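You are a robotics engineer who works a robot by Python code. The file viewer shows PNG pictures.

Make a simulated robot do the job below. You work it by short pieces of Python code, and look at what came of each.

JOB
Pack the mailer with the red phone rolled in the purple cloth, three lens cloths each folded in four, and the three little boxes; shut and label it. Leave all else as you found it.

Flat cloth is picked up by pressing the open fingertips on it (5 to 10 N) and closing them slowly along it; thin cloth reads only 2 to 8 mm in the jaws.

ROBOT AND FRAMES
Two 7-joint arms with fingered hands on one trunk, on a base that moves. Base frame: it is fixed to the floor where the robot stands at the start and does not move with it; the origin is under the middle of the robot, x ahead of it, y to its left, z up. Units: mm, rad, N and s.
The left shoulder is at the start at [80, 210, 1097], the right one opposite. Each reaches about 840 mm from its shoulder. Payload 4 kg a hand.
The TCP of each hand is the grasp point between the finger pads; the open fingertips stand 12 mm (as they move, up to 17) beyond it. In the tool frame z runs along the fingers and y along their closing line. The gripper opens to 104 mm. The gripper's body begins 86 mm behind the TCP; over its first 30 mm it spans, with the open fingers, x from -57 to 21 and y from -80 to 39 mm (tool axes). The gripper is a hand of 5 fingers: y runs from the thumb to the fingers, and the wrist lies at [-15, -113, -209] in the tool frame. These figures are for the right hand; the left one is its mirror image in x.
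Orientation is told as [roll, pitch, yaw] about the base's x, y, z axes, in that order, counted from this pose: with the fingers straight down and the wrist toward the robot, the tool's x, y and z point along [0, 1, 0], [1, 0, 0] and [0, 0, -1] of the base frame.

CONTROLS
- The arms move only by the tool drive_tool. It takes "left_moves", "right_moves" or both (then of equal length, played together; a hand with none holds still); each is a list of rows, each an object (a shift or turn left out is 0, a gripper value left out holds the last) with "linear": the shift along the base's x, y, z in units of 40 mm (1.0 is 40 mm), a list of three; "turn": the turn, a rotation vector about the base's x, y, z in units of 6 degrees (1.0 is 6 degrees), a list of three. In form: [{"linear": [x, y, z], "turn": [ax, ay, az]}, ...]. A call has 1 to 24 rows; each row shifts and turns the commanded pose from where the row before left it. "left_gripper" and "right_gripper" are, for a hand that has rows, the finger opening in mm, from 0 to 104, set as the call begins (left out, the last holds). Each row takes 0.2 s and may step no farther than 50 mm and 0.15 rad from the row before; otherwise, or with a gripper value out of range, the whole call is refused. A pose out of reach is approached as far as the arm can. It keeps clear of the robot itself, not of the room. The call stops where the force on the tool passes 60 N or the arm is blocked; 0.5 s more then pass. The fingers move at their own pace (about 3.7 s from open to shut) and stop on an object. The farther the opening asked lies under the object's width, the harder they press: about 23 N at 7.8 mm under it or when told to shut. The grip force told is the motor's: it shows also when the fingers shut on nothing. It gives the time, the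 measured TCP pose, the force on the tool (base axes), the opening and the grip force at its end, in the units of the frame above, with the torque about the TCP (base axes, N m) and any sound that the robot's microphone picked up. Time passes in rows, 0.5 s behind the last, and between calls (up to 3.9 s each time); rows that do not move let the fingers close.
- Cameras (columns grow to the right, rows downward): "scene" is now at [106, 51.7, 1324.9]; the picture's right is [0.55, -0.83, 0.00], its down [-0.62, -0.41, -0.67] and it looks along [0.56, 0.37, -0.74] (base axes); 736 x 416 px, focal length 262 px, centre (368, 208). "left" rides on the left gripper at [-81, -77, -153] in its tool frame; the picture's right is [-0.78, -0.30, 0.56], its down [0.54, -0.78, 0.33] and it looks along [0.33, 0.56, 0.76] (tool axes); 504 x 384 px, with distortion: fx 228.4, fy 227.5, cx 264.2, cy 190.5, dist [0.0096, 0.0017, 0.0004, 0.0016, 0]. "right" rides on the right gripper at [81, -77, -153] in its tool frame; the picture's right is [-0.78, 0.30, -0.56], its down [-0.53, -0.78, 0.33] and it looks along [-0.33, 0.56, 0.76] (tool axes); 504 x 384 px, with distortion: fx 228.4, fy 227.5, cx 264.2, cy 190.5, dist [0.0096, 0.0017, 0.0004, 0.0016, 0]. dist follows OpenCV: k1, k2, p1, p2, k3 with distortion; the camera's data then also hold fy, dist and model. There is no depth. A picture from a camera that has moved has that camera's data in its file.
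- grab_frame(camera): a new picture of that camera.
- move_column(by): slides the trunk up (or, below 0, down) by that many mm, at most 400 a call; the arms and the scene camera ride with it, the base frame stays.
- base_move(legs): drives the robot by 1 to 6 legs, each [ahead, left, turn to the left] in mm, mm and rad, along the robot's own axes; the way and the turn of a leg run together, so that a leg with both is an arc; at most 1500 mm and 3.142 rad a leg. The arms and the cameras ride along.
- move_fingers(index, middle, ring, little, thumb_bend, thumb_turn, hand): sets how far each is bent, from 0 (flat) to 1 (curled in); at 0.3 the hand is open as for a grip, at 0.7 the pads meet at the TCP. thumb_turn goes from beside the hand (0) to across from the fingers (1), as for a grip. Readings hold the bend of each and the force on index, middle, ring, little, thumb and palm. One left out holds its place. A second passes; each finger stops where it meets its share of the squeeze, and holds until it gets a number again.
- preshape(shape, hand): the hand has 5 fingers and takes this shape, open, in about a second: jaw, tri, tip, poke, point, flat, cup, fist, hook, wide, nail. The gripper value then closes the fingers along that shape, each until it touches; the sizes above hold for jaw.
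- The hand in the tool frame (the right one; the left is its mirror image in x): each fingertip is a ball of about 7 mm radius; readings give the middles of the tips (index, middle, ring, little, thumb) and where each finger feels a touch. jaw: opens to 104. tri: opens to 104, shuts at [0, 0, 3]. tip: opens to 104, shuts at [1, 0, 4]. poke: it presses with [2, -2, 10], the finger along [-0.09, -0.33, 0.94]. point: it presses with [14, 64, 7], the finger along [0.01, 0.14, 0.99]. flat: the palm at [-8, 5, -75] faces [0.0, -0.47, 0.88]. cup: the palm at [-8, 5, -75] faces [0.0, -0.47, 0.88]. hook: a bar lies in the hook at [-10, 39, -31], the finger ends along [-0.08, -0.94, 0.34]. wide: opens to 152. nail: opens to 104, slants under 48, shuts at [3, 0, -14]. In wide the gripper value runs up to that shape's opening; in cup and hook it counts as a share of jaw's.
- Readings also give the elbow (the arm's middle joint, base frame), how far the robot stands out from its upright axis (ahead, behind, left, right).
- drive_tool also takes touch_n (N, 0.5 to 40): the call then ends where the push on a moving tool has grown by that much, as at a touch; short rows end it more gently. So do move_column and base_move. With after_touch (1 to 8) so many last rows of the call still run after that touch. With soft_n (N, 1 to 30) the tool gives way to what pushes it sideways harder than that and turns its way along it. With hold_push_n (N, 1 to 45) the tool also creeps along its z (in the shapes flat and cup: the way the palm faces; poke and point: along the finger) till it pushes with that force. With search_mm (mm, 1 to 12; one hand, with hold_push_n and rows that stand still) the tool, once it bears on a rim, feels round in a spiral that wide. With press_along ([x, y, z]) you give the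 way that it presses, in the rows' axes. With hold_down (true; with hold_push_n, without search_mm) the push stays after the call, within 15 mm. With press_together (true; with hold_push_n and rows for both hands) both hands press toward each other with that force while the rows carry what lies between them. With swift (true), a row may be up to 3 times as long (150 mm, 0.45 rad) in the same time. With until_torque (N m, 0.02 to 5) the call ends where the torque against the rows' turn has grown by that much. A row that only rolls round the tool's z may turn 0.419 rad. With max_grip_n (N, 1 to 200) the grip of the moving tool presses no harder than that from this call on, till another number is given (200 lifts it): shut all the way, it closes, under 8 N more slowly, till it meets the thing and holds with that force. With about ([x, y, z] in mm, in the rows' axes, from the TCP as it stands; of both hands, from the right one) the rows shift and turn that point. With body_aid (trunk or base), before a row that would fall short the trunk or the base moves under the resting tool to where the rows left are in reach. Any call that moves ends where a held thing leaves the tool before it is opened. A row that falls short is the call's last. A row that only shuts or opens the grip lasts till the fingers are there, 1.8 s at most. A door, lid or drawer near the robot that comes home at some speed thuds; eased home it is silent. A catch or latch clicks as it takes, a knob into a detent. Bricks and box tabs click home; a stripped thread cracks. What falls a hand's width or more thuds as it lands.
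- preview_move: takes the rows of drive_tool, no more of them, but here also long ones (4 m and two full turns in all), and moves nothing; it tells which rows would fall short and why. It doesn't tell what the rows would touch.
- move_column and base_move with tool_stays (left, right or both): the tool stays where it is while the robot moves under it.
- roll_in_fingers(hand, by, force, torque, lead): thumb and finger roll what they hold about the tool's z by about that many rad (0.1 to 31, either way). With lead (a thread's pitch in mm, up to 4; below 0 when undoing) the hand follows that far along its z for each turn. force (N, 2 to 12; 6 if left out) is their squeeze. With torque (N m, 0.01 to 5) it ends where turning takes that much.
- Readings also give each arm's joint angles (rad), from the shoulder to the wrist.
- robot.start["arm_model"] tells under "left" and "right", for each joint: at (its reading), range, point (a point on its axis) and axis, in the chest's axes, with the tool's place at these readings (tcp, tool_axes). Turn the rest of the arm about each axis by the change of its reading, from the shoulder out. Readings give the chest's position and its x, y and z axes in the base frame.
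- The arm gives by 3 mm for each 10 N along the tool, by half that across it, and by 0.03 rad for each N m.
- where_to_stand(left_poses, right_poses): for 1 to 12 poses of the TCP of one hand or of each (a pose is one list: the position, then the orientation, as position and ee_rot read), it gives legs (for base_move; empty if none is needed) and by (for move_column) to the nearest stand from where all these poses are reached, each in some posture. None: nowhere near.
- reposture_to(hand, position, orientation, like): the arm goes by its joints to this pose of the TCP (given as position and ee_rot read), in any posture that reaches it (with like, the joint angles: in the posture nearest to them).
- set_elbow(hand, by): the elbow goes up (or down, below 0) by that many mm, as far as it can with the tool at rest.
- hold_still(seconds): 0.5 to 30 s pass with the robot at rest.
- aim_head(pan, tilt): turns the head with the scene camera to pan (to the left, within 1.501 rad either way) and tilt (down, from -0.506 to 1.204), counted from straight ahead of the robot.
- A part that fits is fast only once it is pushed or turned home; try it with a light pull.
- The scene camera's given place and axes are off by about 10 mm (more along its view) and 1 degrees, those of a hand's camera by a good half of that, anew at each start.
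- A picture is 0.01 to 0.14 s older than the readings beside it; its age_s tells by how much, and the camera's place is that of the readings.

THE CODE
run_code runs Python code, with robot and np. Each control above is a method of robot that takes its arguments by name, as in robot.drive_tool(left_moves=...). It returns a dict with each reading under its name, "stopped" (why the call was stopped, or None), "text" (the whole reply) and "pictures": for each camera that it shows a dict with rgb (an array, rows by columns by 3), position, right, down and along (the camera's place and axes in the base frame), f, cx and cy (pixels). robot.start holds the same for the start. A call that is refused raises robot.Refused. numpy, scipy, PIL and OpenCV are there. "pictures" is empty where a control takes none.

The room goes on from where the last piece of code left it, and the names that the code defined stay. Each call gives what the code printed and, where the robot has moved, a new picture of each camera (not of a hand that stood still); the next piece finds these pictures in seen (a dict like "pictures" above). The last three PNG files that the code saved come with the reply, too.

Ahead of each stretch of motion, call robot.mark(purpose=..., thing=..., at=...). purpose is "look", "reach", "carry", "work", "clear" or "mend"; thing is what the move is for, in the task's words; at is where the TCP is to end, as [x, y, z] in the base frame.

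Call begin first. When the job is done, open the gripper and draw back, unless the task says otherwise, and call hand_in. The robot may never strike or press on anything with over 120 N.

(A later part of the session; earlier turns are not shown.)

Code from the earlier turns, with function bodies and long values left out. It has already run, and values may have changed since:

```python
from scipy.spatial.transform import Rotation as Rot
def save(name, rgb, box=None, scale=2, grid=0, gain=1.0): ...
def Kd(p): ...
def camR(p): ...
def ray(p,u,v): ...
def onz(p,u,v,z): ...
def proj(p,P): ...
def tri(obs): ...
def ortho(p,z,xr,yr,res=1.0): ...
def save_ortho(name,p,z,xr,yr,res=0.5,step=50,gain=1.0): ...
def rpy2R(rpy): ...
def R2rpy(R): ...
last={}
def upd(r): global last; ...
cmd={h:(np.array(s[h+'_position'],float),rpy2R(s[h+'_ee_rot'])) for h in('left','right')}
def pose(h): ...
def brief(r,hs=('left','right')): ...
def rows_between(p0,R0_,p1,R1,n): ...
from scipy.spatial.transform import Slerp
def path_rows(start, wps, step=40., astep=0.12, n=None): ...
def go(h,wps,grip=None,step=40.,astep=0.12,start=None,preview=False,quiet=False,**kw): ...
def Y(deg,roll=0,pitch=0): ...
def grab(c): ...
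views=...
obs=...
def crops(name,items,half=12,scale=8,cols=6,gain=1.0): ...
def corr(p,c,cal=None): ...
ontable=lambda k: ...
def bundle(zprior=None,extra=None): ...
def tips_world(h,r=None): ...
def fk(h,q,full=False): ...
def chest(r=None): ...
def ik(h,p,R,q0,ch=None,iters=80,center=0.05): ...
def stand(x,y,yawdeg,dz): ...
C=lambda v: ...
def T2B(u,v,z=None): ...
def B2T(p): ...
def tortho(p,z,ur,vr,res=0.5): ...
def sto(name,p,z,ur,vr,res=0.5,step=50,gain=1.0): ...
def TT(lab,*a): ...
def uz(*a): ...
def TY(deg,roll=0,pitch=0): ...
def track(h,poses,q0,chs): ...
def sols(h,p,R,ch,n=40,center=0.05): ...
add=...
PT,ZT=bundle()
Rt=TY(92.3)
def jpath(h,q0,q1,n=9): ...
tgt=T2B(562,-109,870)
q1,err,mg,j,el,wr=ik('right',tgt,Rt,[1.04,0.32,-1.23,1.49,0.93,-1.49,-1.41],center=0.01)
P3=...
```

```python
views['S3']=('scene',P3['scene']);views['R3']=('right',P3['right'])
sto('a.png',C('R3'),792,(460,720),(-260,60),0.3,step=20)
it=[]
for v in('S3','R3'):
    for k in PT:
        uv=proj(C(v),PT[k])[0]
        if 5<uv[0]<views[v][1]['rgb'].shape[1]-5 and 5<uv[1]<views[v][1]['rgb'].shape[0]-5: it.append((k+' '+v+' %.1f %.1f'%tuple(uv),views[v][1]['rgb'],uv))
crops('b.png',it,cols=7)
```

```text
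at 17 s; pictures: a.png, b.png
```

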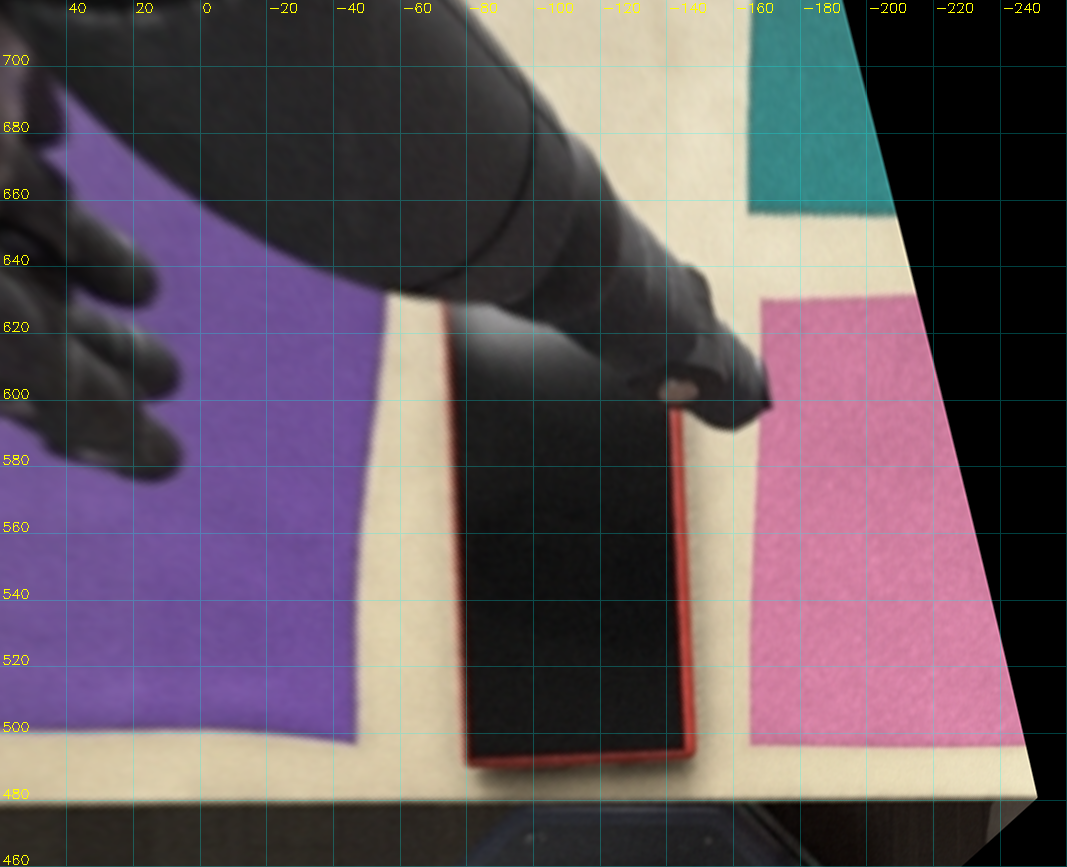

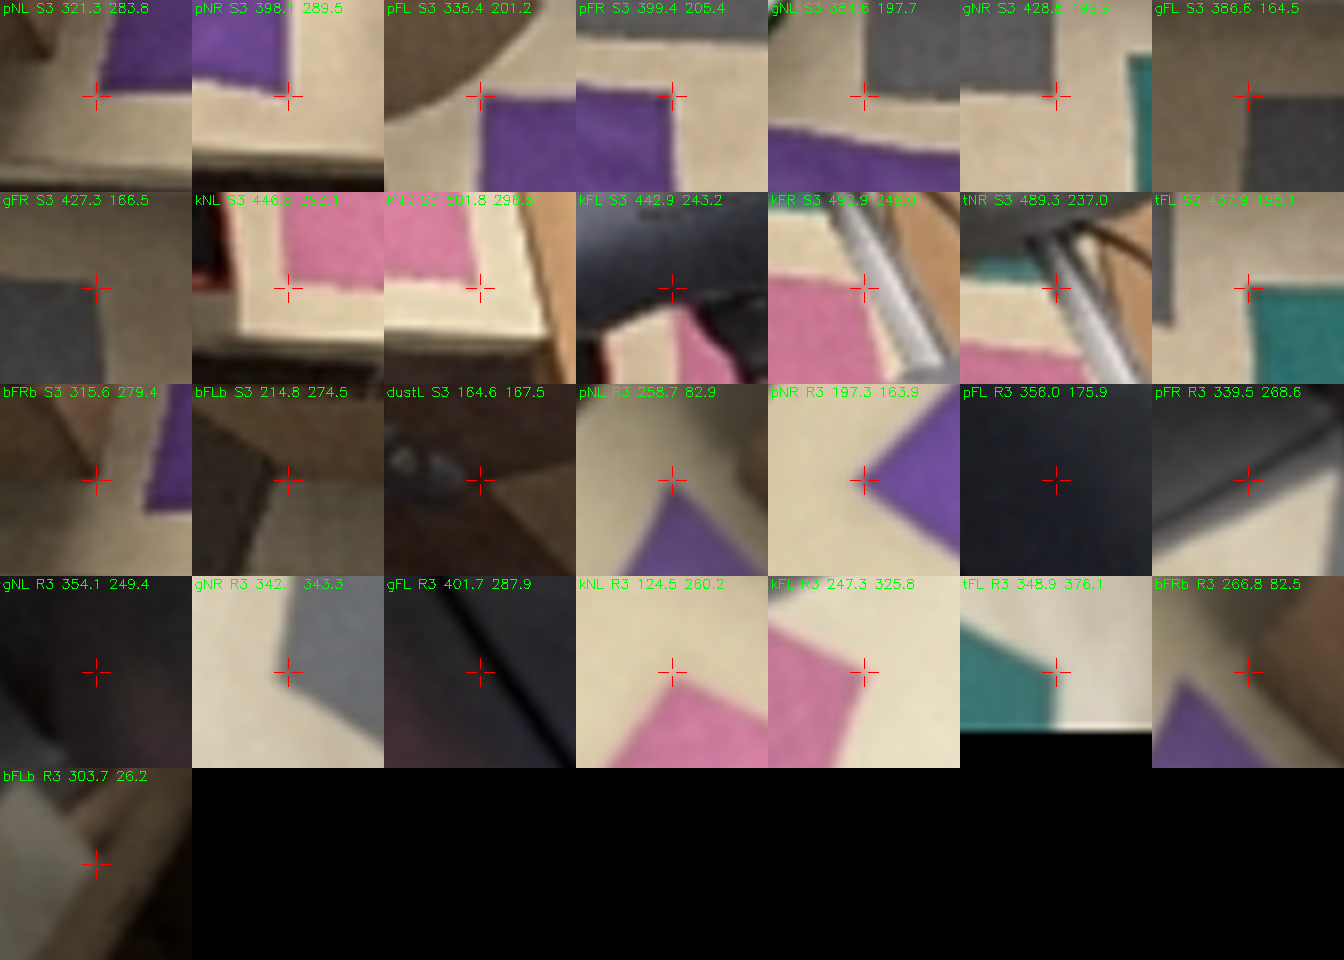

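```python
r=go('right',[(T2B(560,-110.3,830),Rt,2),(T2B(560,-110.3,808),Rt,2)],grip=80)
print(r['right_fingertips'])
r=go('right',[(T2B(560,-110.3,790),Rt,9)],touch_n=5)
print(r['right_fingertips'], B2T(tips_world('right')))
```

```text
t 18.1 stopped: None
right pos [568.6, -48.4, 807.1] rot [0.0, 0.005, 1.723] F [-0.6, 0.5, 1.3] T [-0.19, -0.03, 0.03] open 80.4 grip 0.1 ff [0.0, 0.1, 0.0, 0.0, 0.0, 0.0] elb [316.9, -251.0, 971.0]
  > right joints allow a turn about the tool's z of: [3.84, -2.793]
[[5.5, 46.5, 3.3], [-11.2, 48.0, 3.4], [-26.3, 47.7, 0.3], [-42.3, 44.5, -13.7], [0.0, -47.6, 2.8]]
t 20.6 stopped: stopped in row 9 (right hand): the force on the tool changed by as much as was asked; the commanded pose now lies on the row's line, as far along as the tool got
right pos [568.9, -47.9, 791.8] rot [0.0, 0.002, 1.723] F [0.0, 0.3, 4.6] T [-0.14, -0.1, 0.08] open 80.8 grip 0.1 ff [0.0, 1.9, 0.0, 0.0, 0.0, 0.1] elb [314.0, -247.0, 969.0]
  > right joints allow a turn about the tool's z of: [1.571, -2.793]
  > stopped in row 9 (right hand): the force on the tool changed by as much as was asked; the commanded pose now lies on the row's line, as far along as the tool got
[[5.5, 46.5, 3.3], [-11.2, 48.0, 3.4], [-26.3, 47.7, 0.3], [-42.3, 44.5, -13.7], [0.0, -47.6, 2.8]] [[ 552.7  -63.8  788.4]
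 [ 569.4  -61.6  788.3]
 [ 584.5  -61.3  791.4]
 [ 600.6  -63.8  805.4]
 [ 562.2 -157.6  789.1]]
at 21 s; pictures: scene, right
```

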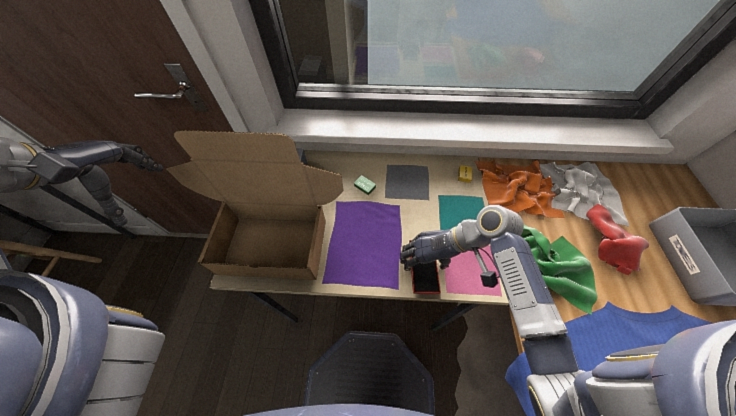

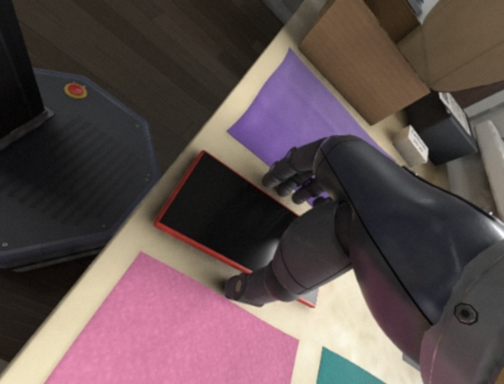

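```python
def hold(h,n=1,grip=None,**kw):
    a={h+'_moves':[{'linear':[0,0,0]} for _ in range(n)]}
    if grip is not None: a[h+'_gripper']=float(grip)
    r=upd(robot.drive_tool(**a,**kw))
    if r['stopped'] or any(k in kw for k in('hold_push_n','soft_n')): cmd[h]=pose(h)
    brief(r,(h,)); return r
cmd['right']=(cmd['right'][0],Rt)
p=cmd['right'][0]
r=go('right',[(p+[0,0,0.8],Rt,1),(p+[0,0,0.8],Rt,3)],grip=55,max_grip_n=16)
print(r['right_fingertips'],[ (k,v) for k,v in r.items() if 'touch' in k])
PT,ZT=bundle(zprior=781)
```

```text
t 22.1 stopped: None
right pos [568.8, -48.3, 792.4] rot [0.0, 0.002, 1.723] F [0.6, -0.9, 3.0] T [-0.1, 0.07, 0.09] open 64.0 grip 16.3 ff [9.2, 4.3, 1.8, 0.1, 15.0, 0.1] elb [314.0, -247.0, 969.0]
  > right joints allow a turn about the tool's z of: [1.571, -2.793]
[[6.3, 40.4, 4.1], [-10.7, 40.8, 4.2], [-28.2, 38.9, -0.1], [-42.4, 35.8, -12.2], [1.4, -40.4, 2.7]] [('right_touch', [[6.2, 36.5, 3.9], [-11.3, 36.5, 4.0], [-28.8, 34.5, 3.9], None, [1.5, -34.8, 4.1]])]
pNL [480.5 211.2 782.3] [0.8, 0.1, 0.5, 0.5, 0.5, 0.4, 0.4]
pNR [499.4  13.5 782.6] [0.2, 0.5, 0.2, 0.1, 0.2]
pFL [736.3 235.  782.3] [0.5, 0.1, 0.2, 0.3]
pFR [754.   37.3 782.5] [0.2, 0.1, 0.3, 0.0]
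gNL [774.5  86.  782.9] [0.3, 0.2, 0.0, 0.3]
gNR [789.5 -50.5 782.7] [0.1, 0.3, 0.3, 0.2]
gFL [911.1  97.8 782.5] [0.1, 0.1, 0.2, 0.1]
gFR [924.8 -39.2 782.9] [0.6, 0.2, 0.5, 0.5]
kNL [ 511.3 -108.6  782.1] [0.5, 0.2, 0.7, 0.3]
kNR [ 525.9 -245.9  782.7] [0.1, 0.0]
kFL [649.1 -96.9 782.1] [0.2, 0.3, 0.3, 0.3]
kFR [ 663.5 -234.7  782.5] [0.3, 0.1, 0.1]
tNR [ 690.2 -226.8  782.6] [0.3, 0.4, 0.6, 0.1]
tFL [813.1 -78.1 782. ] [0.7, 0.2, 0.2, 0.5]
bFRb [489.1 228.8 782.4] [0.1, 0.1, 0.2, 0.2, 0.8, 0.0]
bFLb [457.4 495.7 781.7] [0.8, 0.7, 0.9]
dustL [ 622.   582.4 1004.8] [0.1, 0.4, 0.7, 0.1]
scene [1.36, 5.79, 7.24, -0.78, -0.45, -0.39]
left [-0.62, -1.66, -0.68, -0.19, 0.62, 0.36]
right [4.2, 4.32, 2.64, -0.48, -0.01, -0.54]
z 781.0736433423126 +- 0.4946545997322811 cost 26.218654139095516
at 22 s; pictures: scene, right
```

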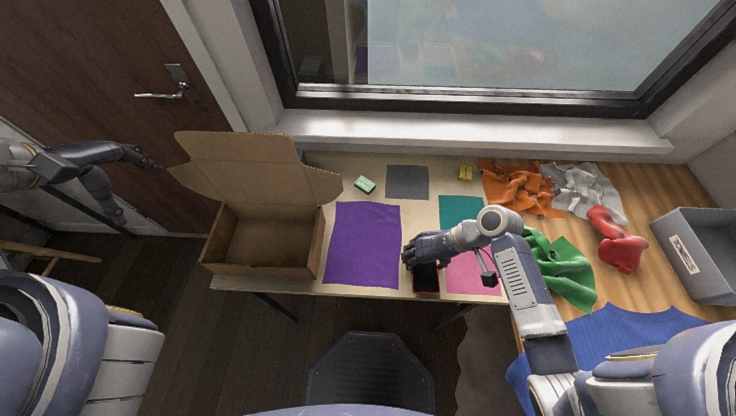

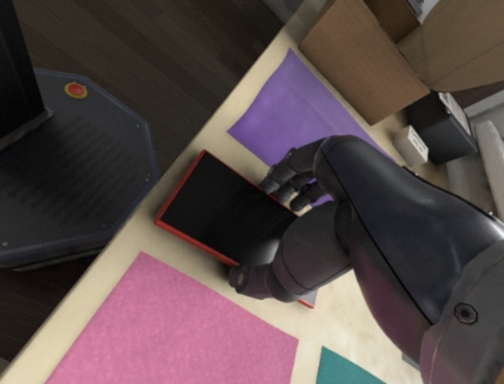

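```python
def smooth_rows(start,wps,n,ease=True):
    """flowing path through waypoints (p,R), n rows"""
    from scipy.interpolate import PchipInterpolator
    ps=np.array([start[0]]+[np.array(w[0],float) for w in wps]); Rs=[start[1]]
    for w in wps: Rs.append(w[1] if w[1] is not None else Rs[-1])
    rot=Rot.from_matrix(np.array(Rs))
    d=np.linalg.norm(np.diff(ps,axis=0),axis=1); a=(rot[1:]*rot[:-1].inv()).magnitude()
    L=np.r_[0,np.cumsum(np.maximum(np.maximum(d,a*330),1e-3))]
    f=PchipInterpolator(L,ps); sl=Slerp(L,rot)
    if n is None: n=int(np.ceil(L[-1]/34))+1
    w=np.ones(n)
    if ease and n>=4: w[0]=0.5; w[-1]=0.4; w[-2]=0.8
    t=np.r_[0,np.cumsum(w)]/w.sum()*L[-1]; t[-1]=L[-1]
    P=f(t); Q=sl(np.clip(t,0,L[-1])).as_matrix()
    rows=[]
    for i in range(n): rows+=rows_between(P[i],Q[i],P[i+1],Q[i+1],1)
    return rows,(P[-1],Q[-1]),list(zip(P,Q))
def flow(h,wps,n=None,grip=None,preview=False,ease=True,**kw):
    rows,end,_=smooth_rows(cmd[h],wps,n,ease)
    mx=max(np.linalg.norm(r['linear']) for r in rows)*40; ma=max(np.linalg.norm(r['turn']) for r in rows)*np.radians(6)
    if preview:
        r=robot.preview_move(**{h+'_moves':rows}); print(len(rows),'rows, max step %.0f mm %.3f rad:'%(mx,ma),r['text'].split('\n')[0] if 'every row' in r['text'] else r['text']); return 'every row' in r['text']
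    a={h+'_moves':rows}
    if grip is not None: a[h+'_gripper']=float(grip)
    r=upd(robot.drive_tool(**a,**kw))
    if r['stopped'] or any(k in kw for k in('hold_push_n','soft_n')): cmd[h]=pose(h)
    else: cmd[h]=end
    brief(r,(h,)); print('   T:',B2T(last[h+'_position']),'q',last[h+'_joint angles']); return r
def mark(purpose,thing,at): robot.mark(purpose=purpose,thing=thing,at=[round(float(x),1) for x in at])
W=[(T2B(561,-110,815),Rt),(T2B(585,-70,845),TY(70)),(T2B(630,40,840),TY(8)),(T2B(640,56,803),TY(-1))]
if flow('right',W,n=20,preview=True):
    mark('carry','red phone onto the purple cloth',T2B(640,56,795))
    r=flow('right',W,n=20)
```

```text
20 rows, max step 22 mm 0.091 rad: every row is in reach
t 26.4 stopped: stopped in row 20 (right hand): the held thing left the tool; the commanded pose is now the measured one
right pos [630.3, 125.5, 802.4] rot [-0.003, -0.002, 0.091] F [-0.3, 0.4, 0.7] T [-0.21, 0.08, -0.05] open 49.0 grip 0.1 ff [0.0, 0.1, 0.0, 0.0, 0.0, 0.0] elb [270.0, -67.0, 972.0]
  > right joints allow a turn about the tool's z of: [1.396, -1.222]
  > stopped in row 20 (right hand): the held thing left the tool; the commanded pose is now the measured one
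   T: [640.3  55.6 802.4] q [1.489, -0.351, -1.993, 1.496, -0.668, -1.087, 0.597]
at 26 s; pictures: scene, right
```

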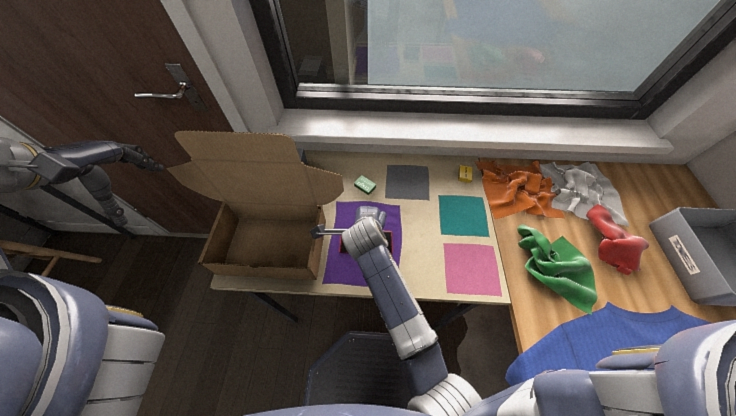

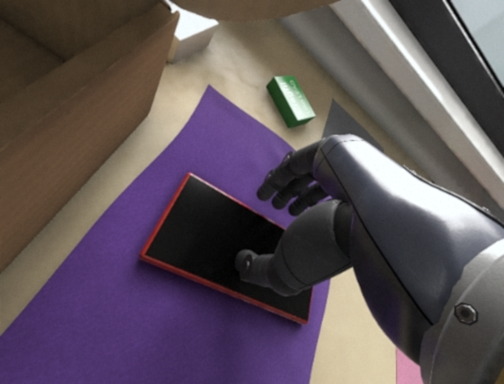

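```python
def snap(tag,cams=('scene','right')):
    for c in cams: views[{'scene':'S','right':'R','left':'L'}[c]+str(tag)]=(c,grab(c))
snap(4)
sto('a.png',C('R4'),792,(470,800),(-100,220),0.35,step=20,gain=1.4)
sto('b.png',C('S4'),790,(470,800),(-100,220),0.35,step=20,gain=1.4)
print(B2T(tips_world('right')))
for uv in[(190.5,173.5),(140,257),(307,322)]: print(B2T(onz(C('R4'),*uv,792)))
```

```text
[[673.2  61.3 798.7]
 [674.7  44.5 798.4]
 [674.6  26.4 802.7]
 [677.2  12.8 814.4]
 [608.9  56.3 800.2]]
[654.4 122.  792. ]
[586.6 121.1 792. ]
[592.5 -20.5 792. ]
at 26 s; pictures: a.png, b.png
```

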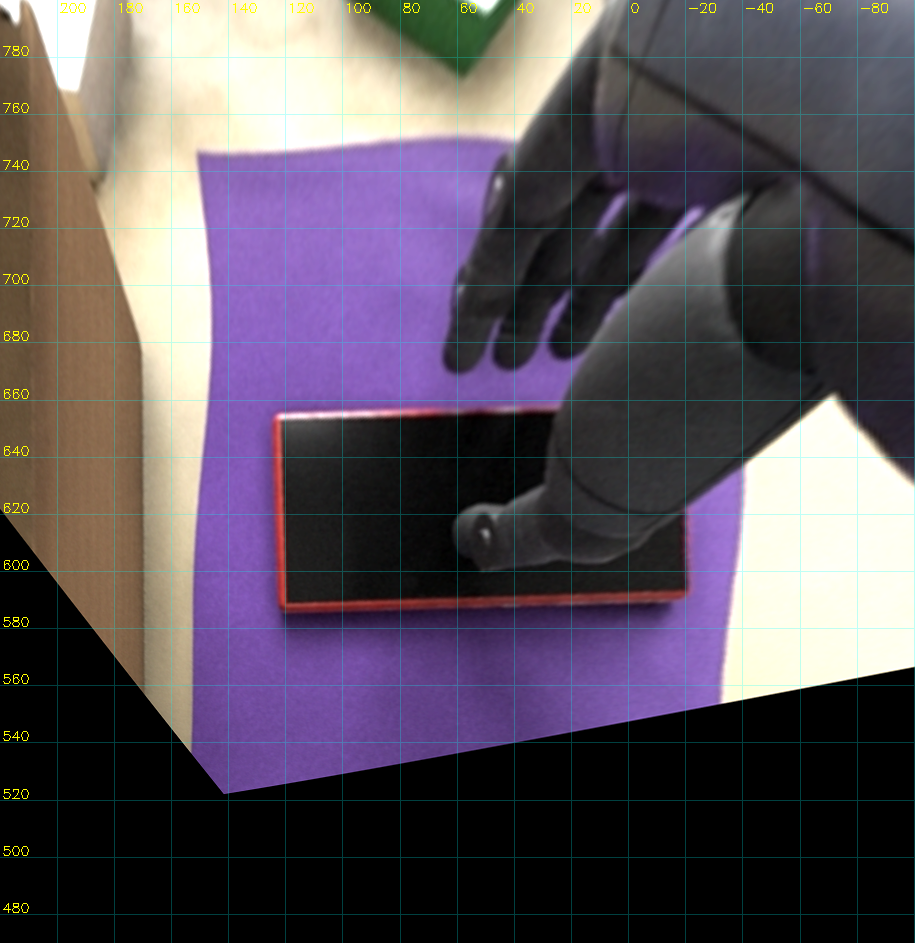

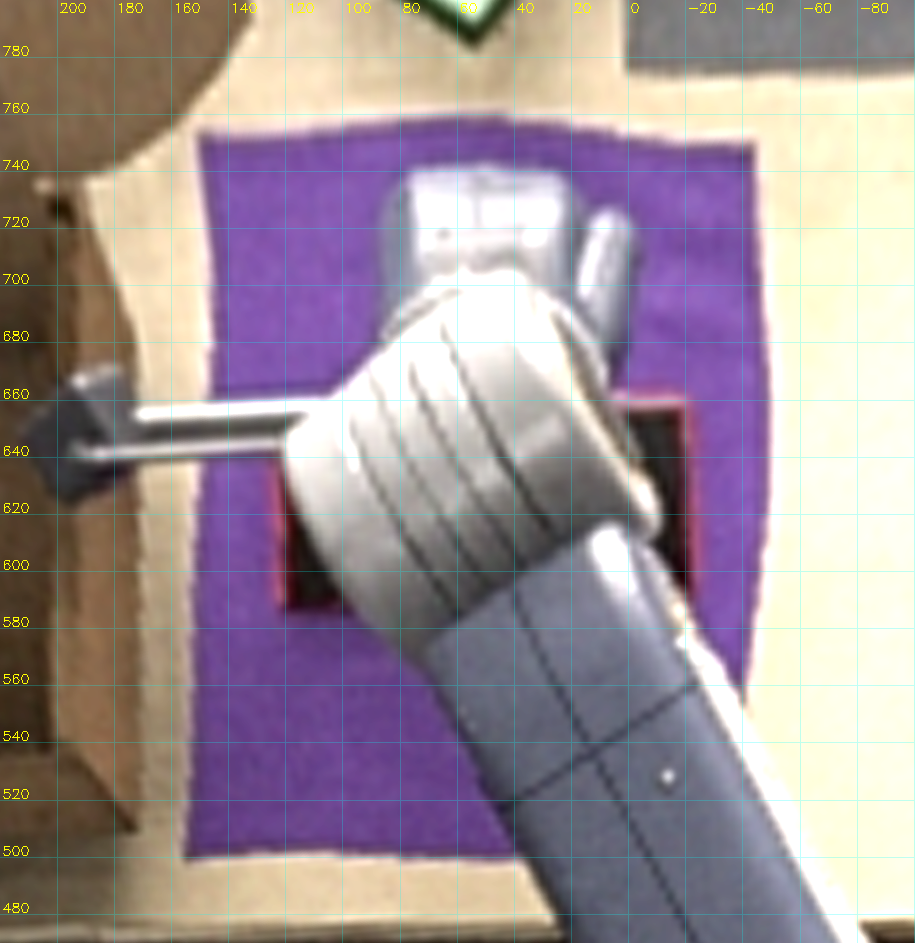

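```python
mark('reach','near edge of the purple cloth',T2B(528,53,794))
R_=TY(1)
r=flow('right',[(T2B(632,55,818),R_),(T2B(560,53,820),R_),(T2B(528,53,797),R_)],n=7,grip=30)
print(r['right_fingertips'],B2T(tips_world('right')))
r=hold('right',5,hold_push_n=7)
print(r['right_fingertips'],B2T(tips_world('right')))
snap(5,('right',))
save('a.png',views['R5'][1]['rgb'],(130,110,390,330),4,grid=20,gain=1.5)
```

```text
t 28.2 stopped: None
right pos [518.6, 110.7, 797.3] rot [0.0, 0.0, 0.126] F [-0.7, -0.7, 0.8] T [0.05, 0.01, 0.16] open 29.2 grip 0.0 ff [0.1, 0.1, 0.0, 0.1, 0.0, 0.0] elb [324.0, -205.0, 960.0]
  > right joints allow a turn about the tool's z of: [2.618, -1.571]
   T: [527.6  53.1 797.3] q [0.977, 0.126, -2.138, 1.728, -0.489, -1.398, 1.182]
[[6.1, 21.8, 4.3], [-10.6, 21.9, 4.1], [-27.5, 21.5, -0.3], [-41.9, 25.2, -11.6], [0.2, -22.5, 2.7]] [[549.3  59.6 793. ]
 [549.7  42.9 793.2]
 [549.6  26.  797.6]
 [553.5  11.6 808.9]
 [505.1  53.  794.6]]
t 29.4 stopped: None
right pos [518.6, 110.8, 792.2] rot [0.002, 0.002, 0.127] F [0.2, -0.8, 6.6] T [-0.14, 0.23, 0.08] open 29.7 grip 0.0 ff [0.1, 0.1, 0.0, 0.1, 1.0, 0.0] elb [325.0, -206.0, 961.0]
  > right joints allow a turn about the tool's z of: [2.618, -1.571]
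[[6.1, 21.8, 4.3], [-10.6, 21.9, 4.1], [-27.5, 21.5, -0.3], [-41.9, 25.2, -11.6], [0.2, -22.5, 2.7]] [[549.3  59.7 787.9]
 [549.7  43.  788. ]
 [549.6  26.1 792.4]
 [553.6  11.7 803.7]
 [505.1  53.  789.5]]
at 29 s; pictures: scene, right, a.png
```

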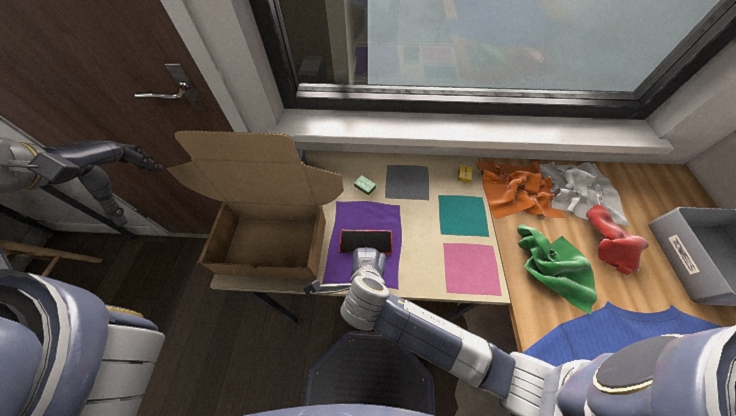

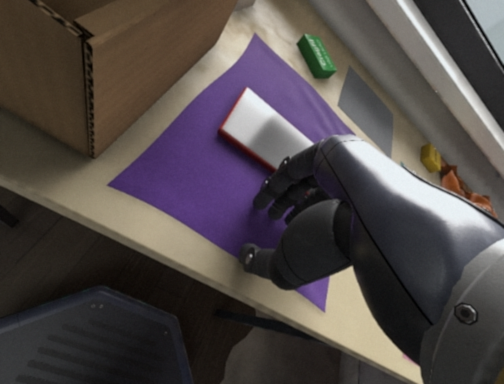

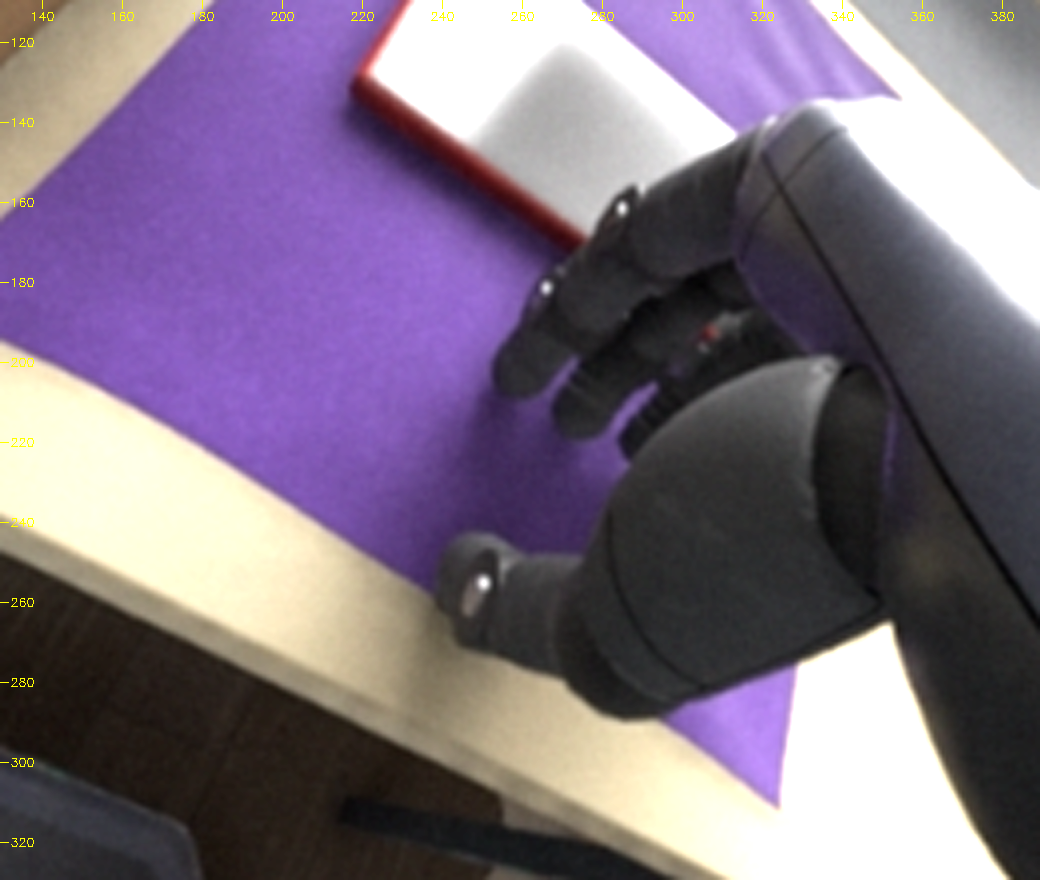

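```python
def pinch(h,shift,n=5,still=3,push=7,grip=0,**kw):
    d=np.array(shift,float)/n/40
    rows=[{'linear':[float(x) for x in d]} for _ in range(n)]+[{'linear':[0,0,0]} for _ in range(still)]
    r=upd(robot.drive_tool(**{h+'_moves':rows,h+'_gripper':float(grip)},hold_push_n=push,**kw))
    cmd[h]=(pose(h)[0],cmd[h][1]); brief(r,(h,)); print(r[h+'_fingertips'],r.get(h+'_touch'),'T:',B2T(last[h+'_position'])); return r
cmd['right']=(cmd['right'][0],R_)
mark('work','pinch the near edge of the purple cloth',T2B(539,53,792))
r=pinch('right',T2B(11,0,0),max_grip_n=20)
snap(6,('right',))
save('a.png',views['R6'][1]['rgb'],(130,110,390,330),4,grid=20,gain=1.5)
```

```text
t 31.5 stopped: None
right pos [530.1, 111.9, 792.0] rot [0.002, 0.0, 0.127] F [0.9, 0.4, 3.3] T [-0.04, 0.07, 0.11] open 0.0 grip 19.9 ff [0.1, 0.0, 0.0, 0.0, 0.1, 0.0] elb [318.0, -199.0, 959.0]
  > right joints allow a turn about the tool's z of: [2.443, -1.571]
[[8.6, -0.1, 3.2], [-9.6, -1.2, 4.4], [-28.0, 0.1, 1.1], [-42.2, 1.2, -11.6], [-0.5, 1.9, 2.4]] None T: [539.2  53.1 792. ]
at 32 s; pictures: scene, right, a.png
```

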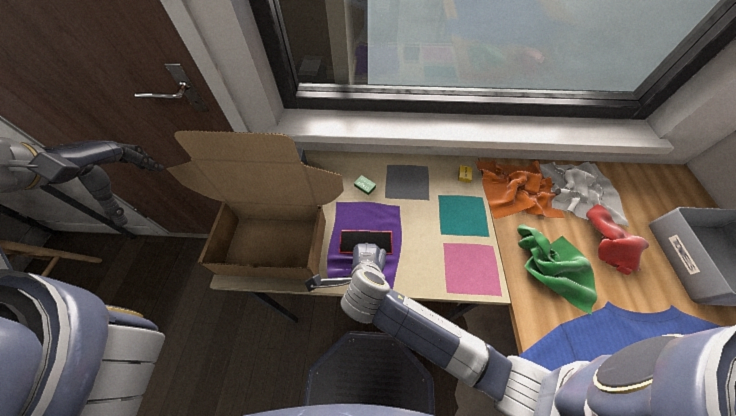

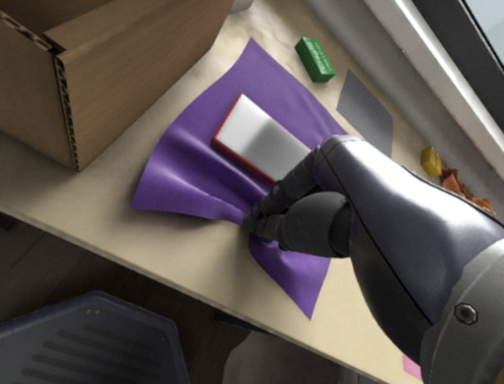

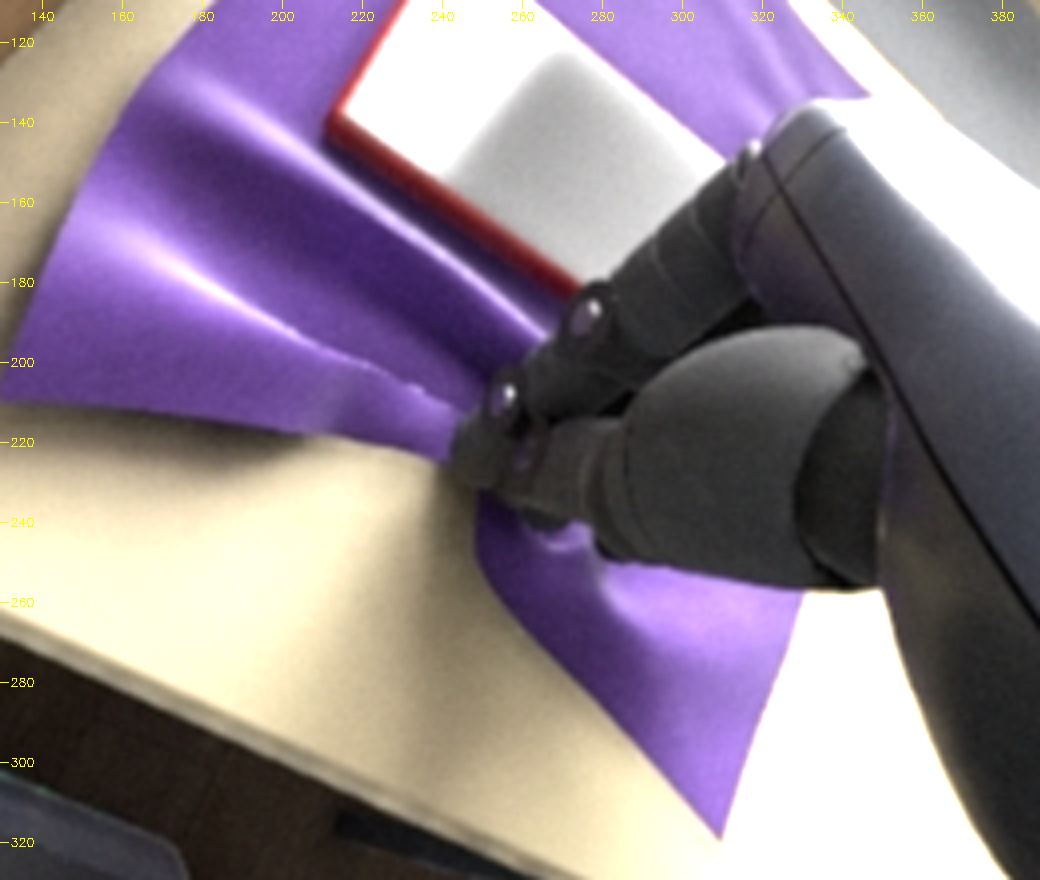

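```python
mark('work','lay the near end of the purple cloth over the phone',T2B(660,53,815))
r=flow('right',[(T2B(542,53,812),R_),(T2B(556,53,840),R_)],n=5)
snap(7)
save('a.png',views['R7'][1]['rgb'],(100,110,390,370),3.5,grid=20,gain=1.5)
```

```text
t 33.2 stopped: None
right pos [546.5, 113.0, 838.7] rot [0.0, 0.002, 0.126] F [0.4, 0.4, 0.4] T [-0.08, 0.17, -0.02] open 0.0 grip 2.8 ff [0.1, 0.1, 0.0, 0.0, 0.1, 0.0] elb [287.0, -163.0, 957.0]
  > right joints allow a turn about the tool's z of: [2.269, -4.363]
   T: [555.6  52.3 838.7] q [1.03, -0.051, -1.962, 1.796, -0.548, -1.4, 0.885]
at 33 s; pictures: scene, right, a.png
```

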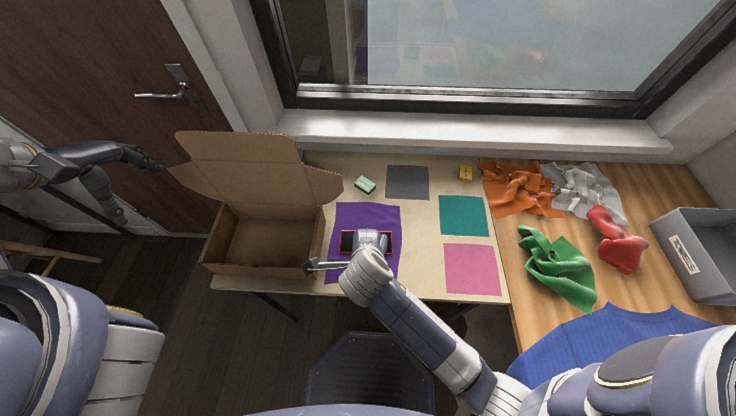

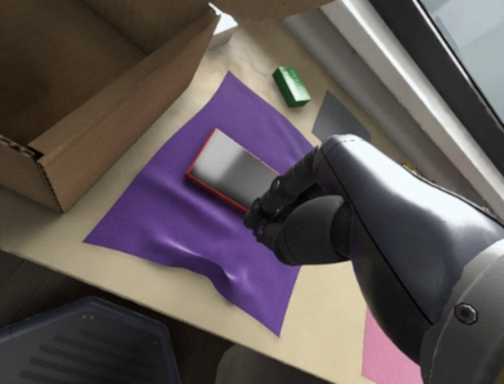

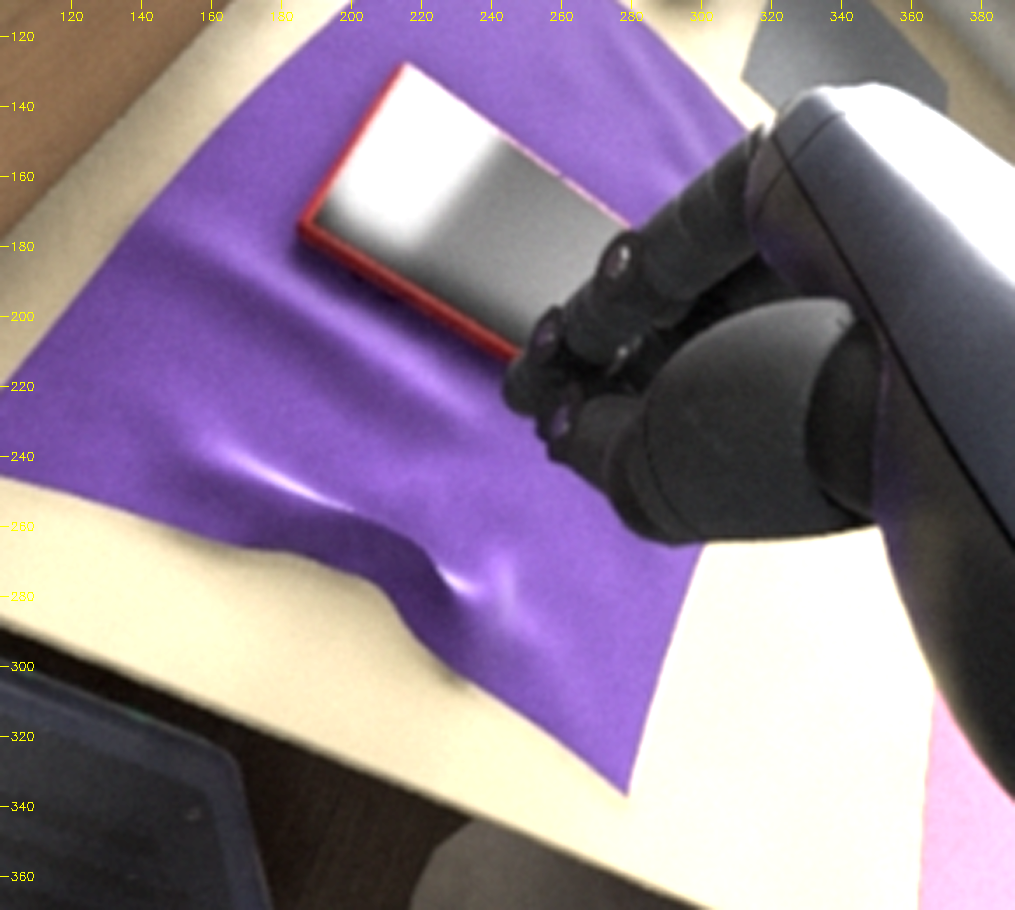

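```python
print(r['text'])
sto('a.png',C('R7'),783,(470,800),(-100,220),0.35,step=20,gain=1.4)
save('b.png',views['R6'][1]['rgb'],(200,170,320,280),9,grid=10,gain=2.2)
save('c.png',views['R7'][1]['rgb'],(200,170,320,280),9,grid=10,gain=2.2)
```

```text
clock: 33.2
left_position: [512.2, 512.6, 1078.6]
left_ee_rot: [-0.002, 0.002, 0.108]
left_contact_force: [-2.1, 1.1, -0.8]
left_wrist_torque: [0.09, -0.49, -0.19]
left_opening: 103.6
left_grip_force: 0.1
left_shape: jaw
left_bend: [0.3, 0.3, 0.3, 0.3, 0.3, 0.97]
left_finger forces: [0.0, 0.0, 0.0, 0.1, 0.0, 0.0]
left_fingertips: [[-5.2, 58.7, 3.2], [11.3, 58.3, 4.0], [27.9, 60.6, 0.1], [43.5, 57.3, -18.9], [-0.6, -59.8, 1.3]]
left_joint angles: [1.625, 0.885, -0.803, 2.002, 1.114, -1.785, -0.113]
left_elbow: [210.0, 478.0, 1056.0]
right_position: [546.5, 113.0, 838.7]
right_ee_rot: [0.0, 0.002, 0.126]
right_contact_force: [0.4, 0.4, 0.4]
right_wrist_torque: [-0.08, 0.17, -0.02]
right_opening: 0.0
right_grip_force: 2.8
right_shape: jaw
right_bend: [0.7, 0.72, 0.71, 0.71, 0.72, 1.0]
right_finger forces: [0.1, 0.1, 0.0, 0.0, 0.1, 0.0]
right_fingertips: [[8.1, 1.5, 3.9], [-11.7, 0.7, 3.8], [-27.8, 3.6, 1.5], [-42.3, 5.5, -11.8], [-2.2, 0.8, -0.4]]
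right_joint angles: [1.03, -0.051, -1.962, 1.796, -0.548, -1.4, 0.885]
right_elbow: [287.0, -163.0, 957.0]
right joints allow a turn about the tool's z of: [2.269, -4.363]
trunk travel left (down, up): [-632.0, 208.0]
robot x, y, heading: [206.1, 38.2, 0.11]
stands out: [430.0, 270.0, 510.0, 300.0]
chest position: [205.0, 44.5, 1256.5]
chest axes: [[0.9941, 0.1084, -0.0012], [-0.1084, 0.9941, -0.0014], [0.001, 0.0015, 1.0]]
head pan, tilt: [0.051, 0.998]
at 33 s; pictures: a.png, b.png, c.png
```

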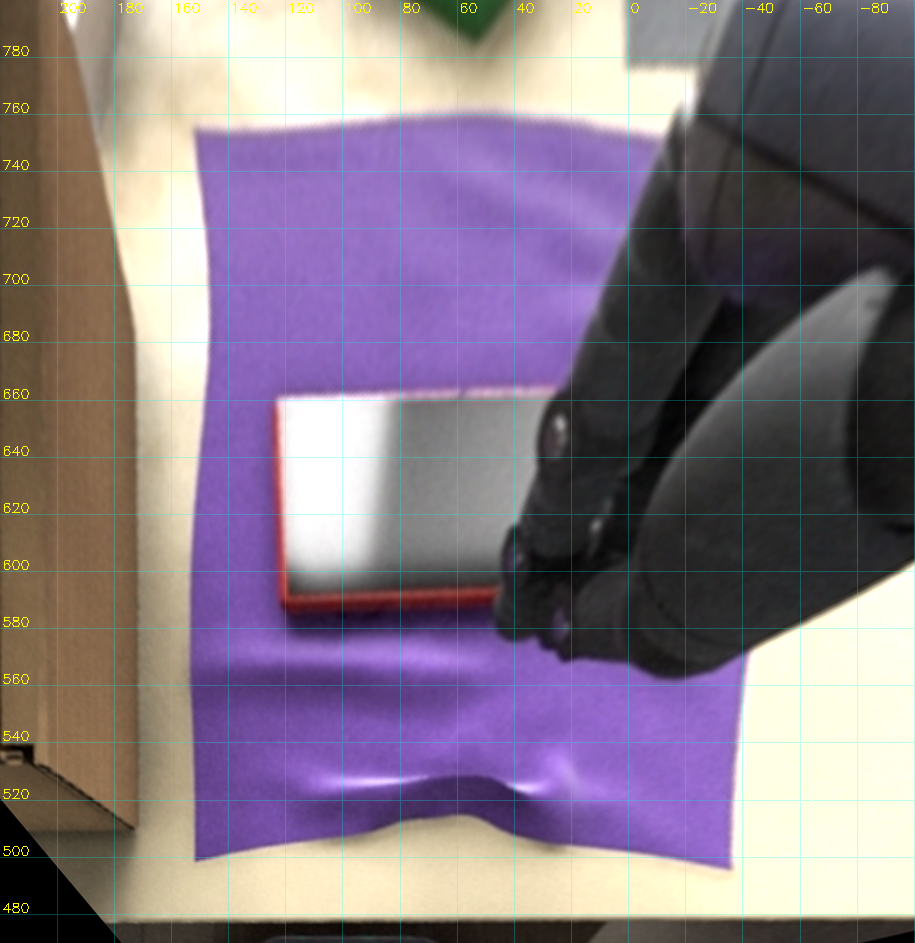

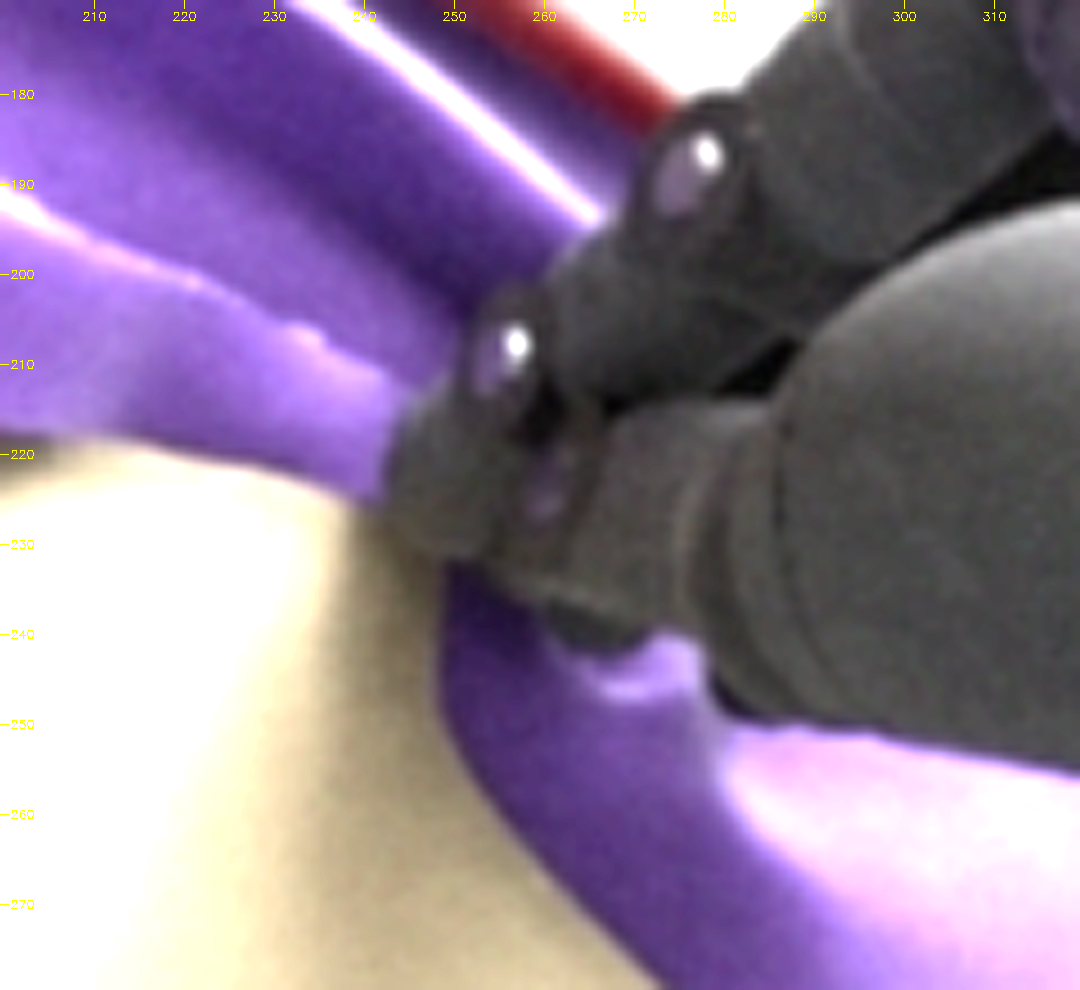

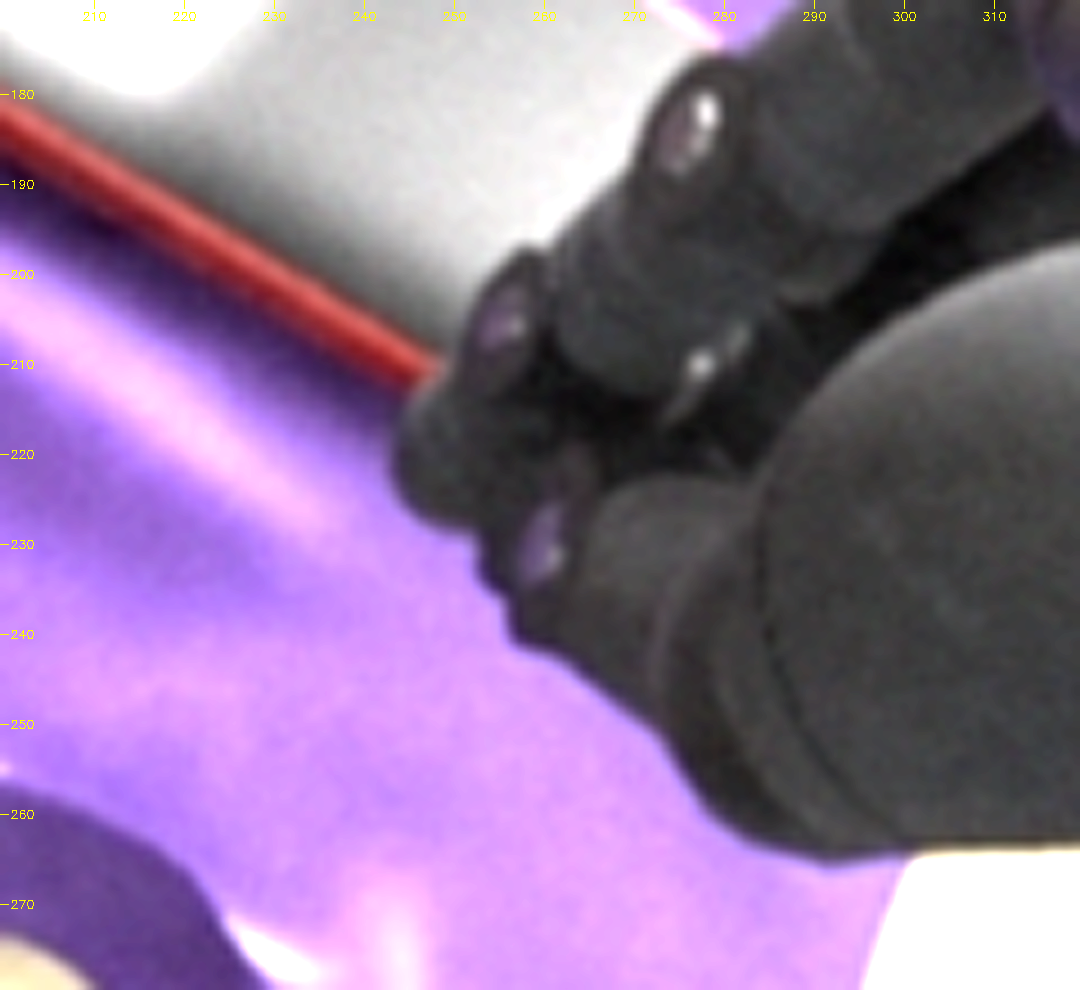

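```python
mark('mend','near edge of the purple cloth (pinch again)',T2B(541,55,792))
r=flow('right',[(T2B(544,55,818),R_),(T2B(541,55,797),R_)],n=6,grip=34)
print(r['right_fingertips'])
r=hold('right',8,hold_push_n=9)
cmd['right']=(cmd['right'][0],R_)
print(r['right_fingertips'],r.get('right_touch'),B2T(tips_world('right')))
snap(8,('right',))
save('a.png',views['R8'][1]['rgb'],(160,140,340,300),6,grid=20,gain=2)
```

```text
t 34.9 stopped: None
right pos [531.3, 113.8, 795.0] rot [0.0, 0.0, 0.127] F [0.1, -0.8, 1.2] T [-0.05, 0.14, 0.17] open 34.6 grip 0.1 ff [0.1, 0.0, 0.0, 0.1, 0.0, 0.1] elb [316.0, -195.0, 959.0]
  > right joints allow a turn about the tool's z of: [2.443, -4.363]
   T: [540.6  54.8 795. ] q [0.935, 0.087, -2.03, 1.698, -0.497, -1.358, 1.121]
[[5.9, 24.0, 3.8], [-11.9, 24.3, 3.4], [-28.3, 23.6, 0.6], [-43.3, 26.8, -11.9], [0.4, -25.1, 2.8]]
t 36.6 stopped: None
right pos [531.6, 114.0, 792.3] rot [0.005, 0.0, 0.127] F [0.7, -1.1, 8.5] T [0.07, 0.36, 0.05] open 33.1 grip 0.0 ff [0.0, 0.0, 0.0, 0.1, 3.3, 0.0] elb [318.0, -197.0, 959.0]
  > right joints allow a turn about the tool's z of: [2.269, -1.396]
[[5.9, 24.0, 3.8], [-11.9, 24.3, 3.4], [-28.3, 23.6, 0.6], [-43.3, 26.8, -11.9], [-0.2, -24.0, 3.3]] [None, None, None, None, [4.4, -27.6, 12.5]] [[564.8  61.3 788.5]
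 [565.4  43.5 788.8]
 [565.   27.1 791.6]
 [568.4  12.1 804. ]
 [516.9  54.4 789. ]]
at 37 s; pictures: scene, right, a.png
```

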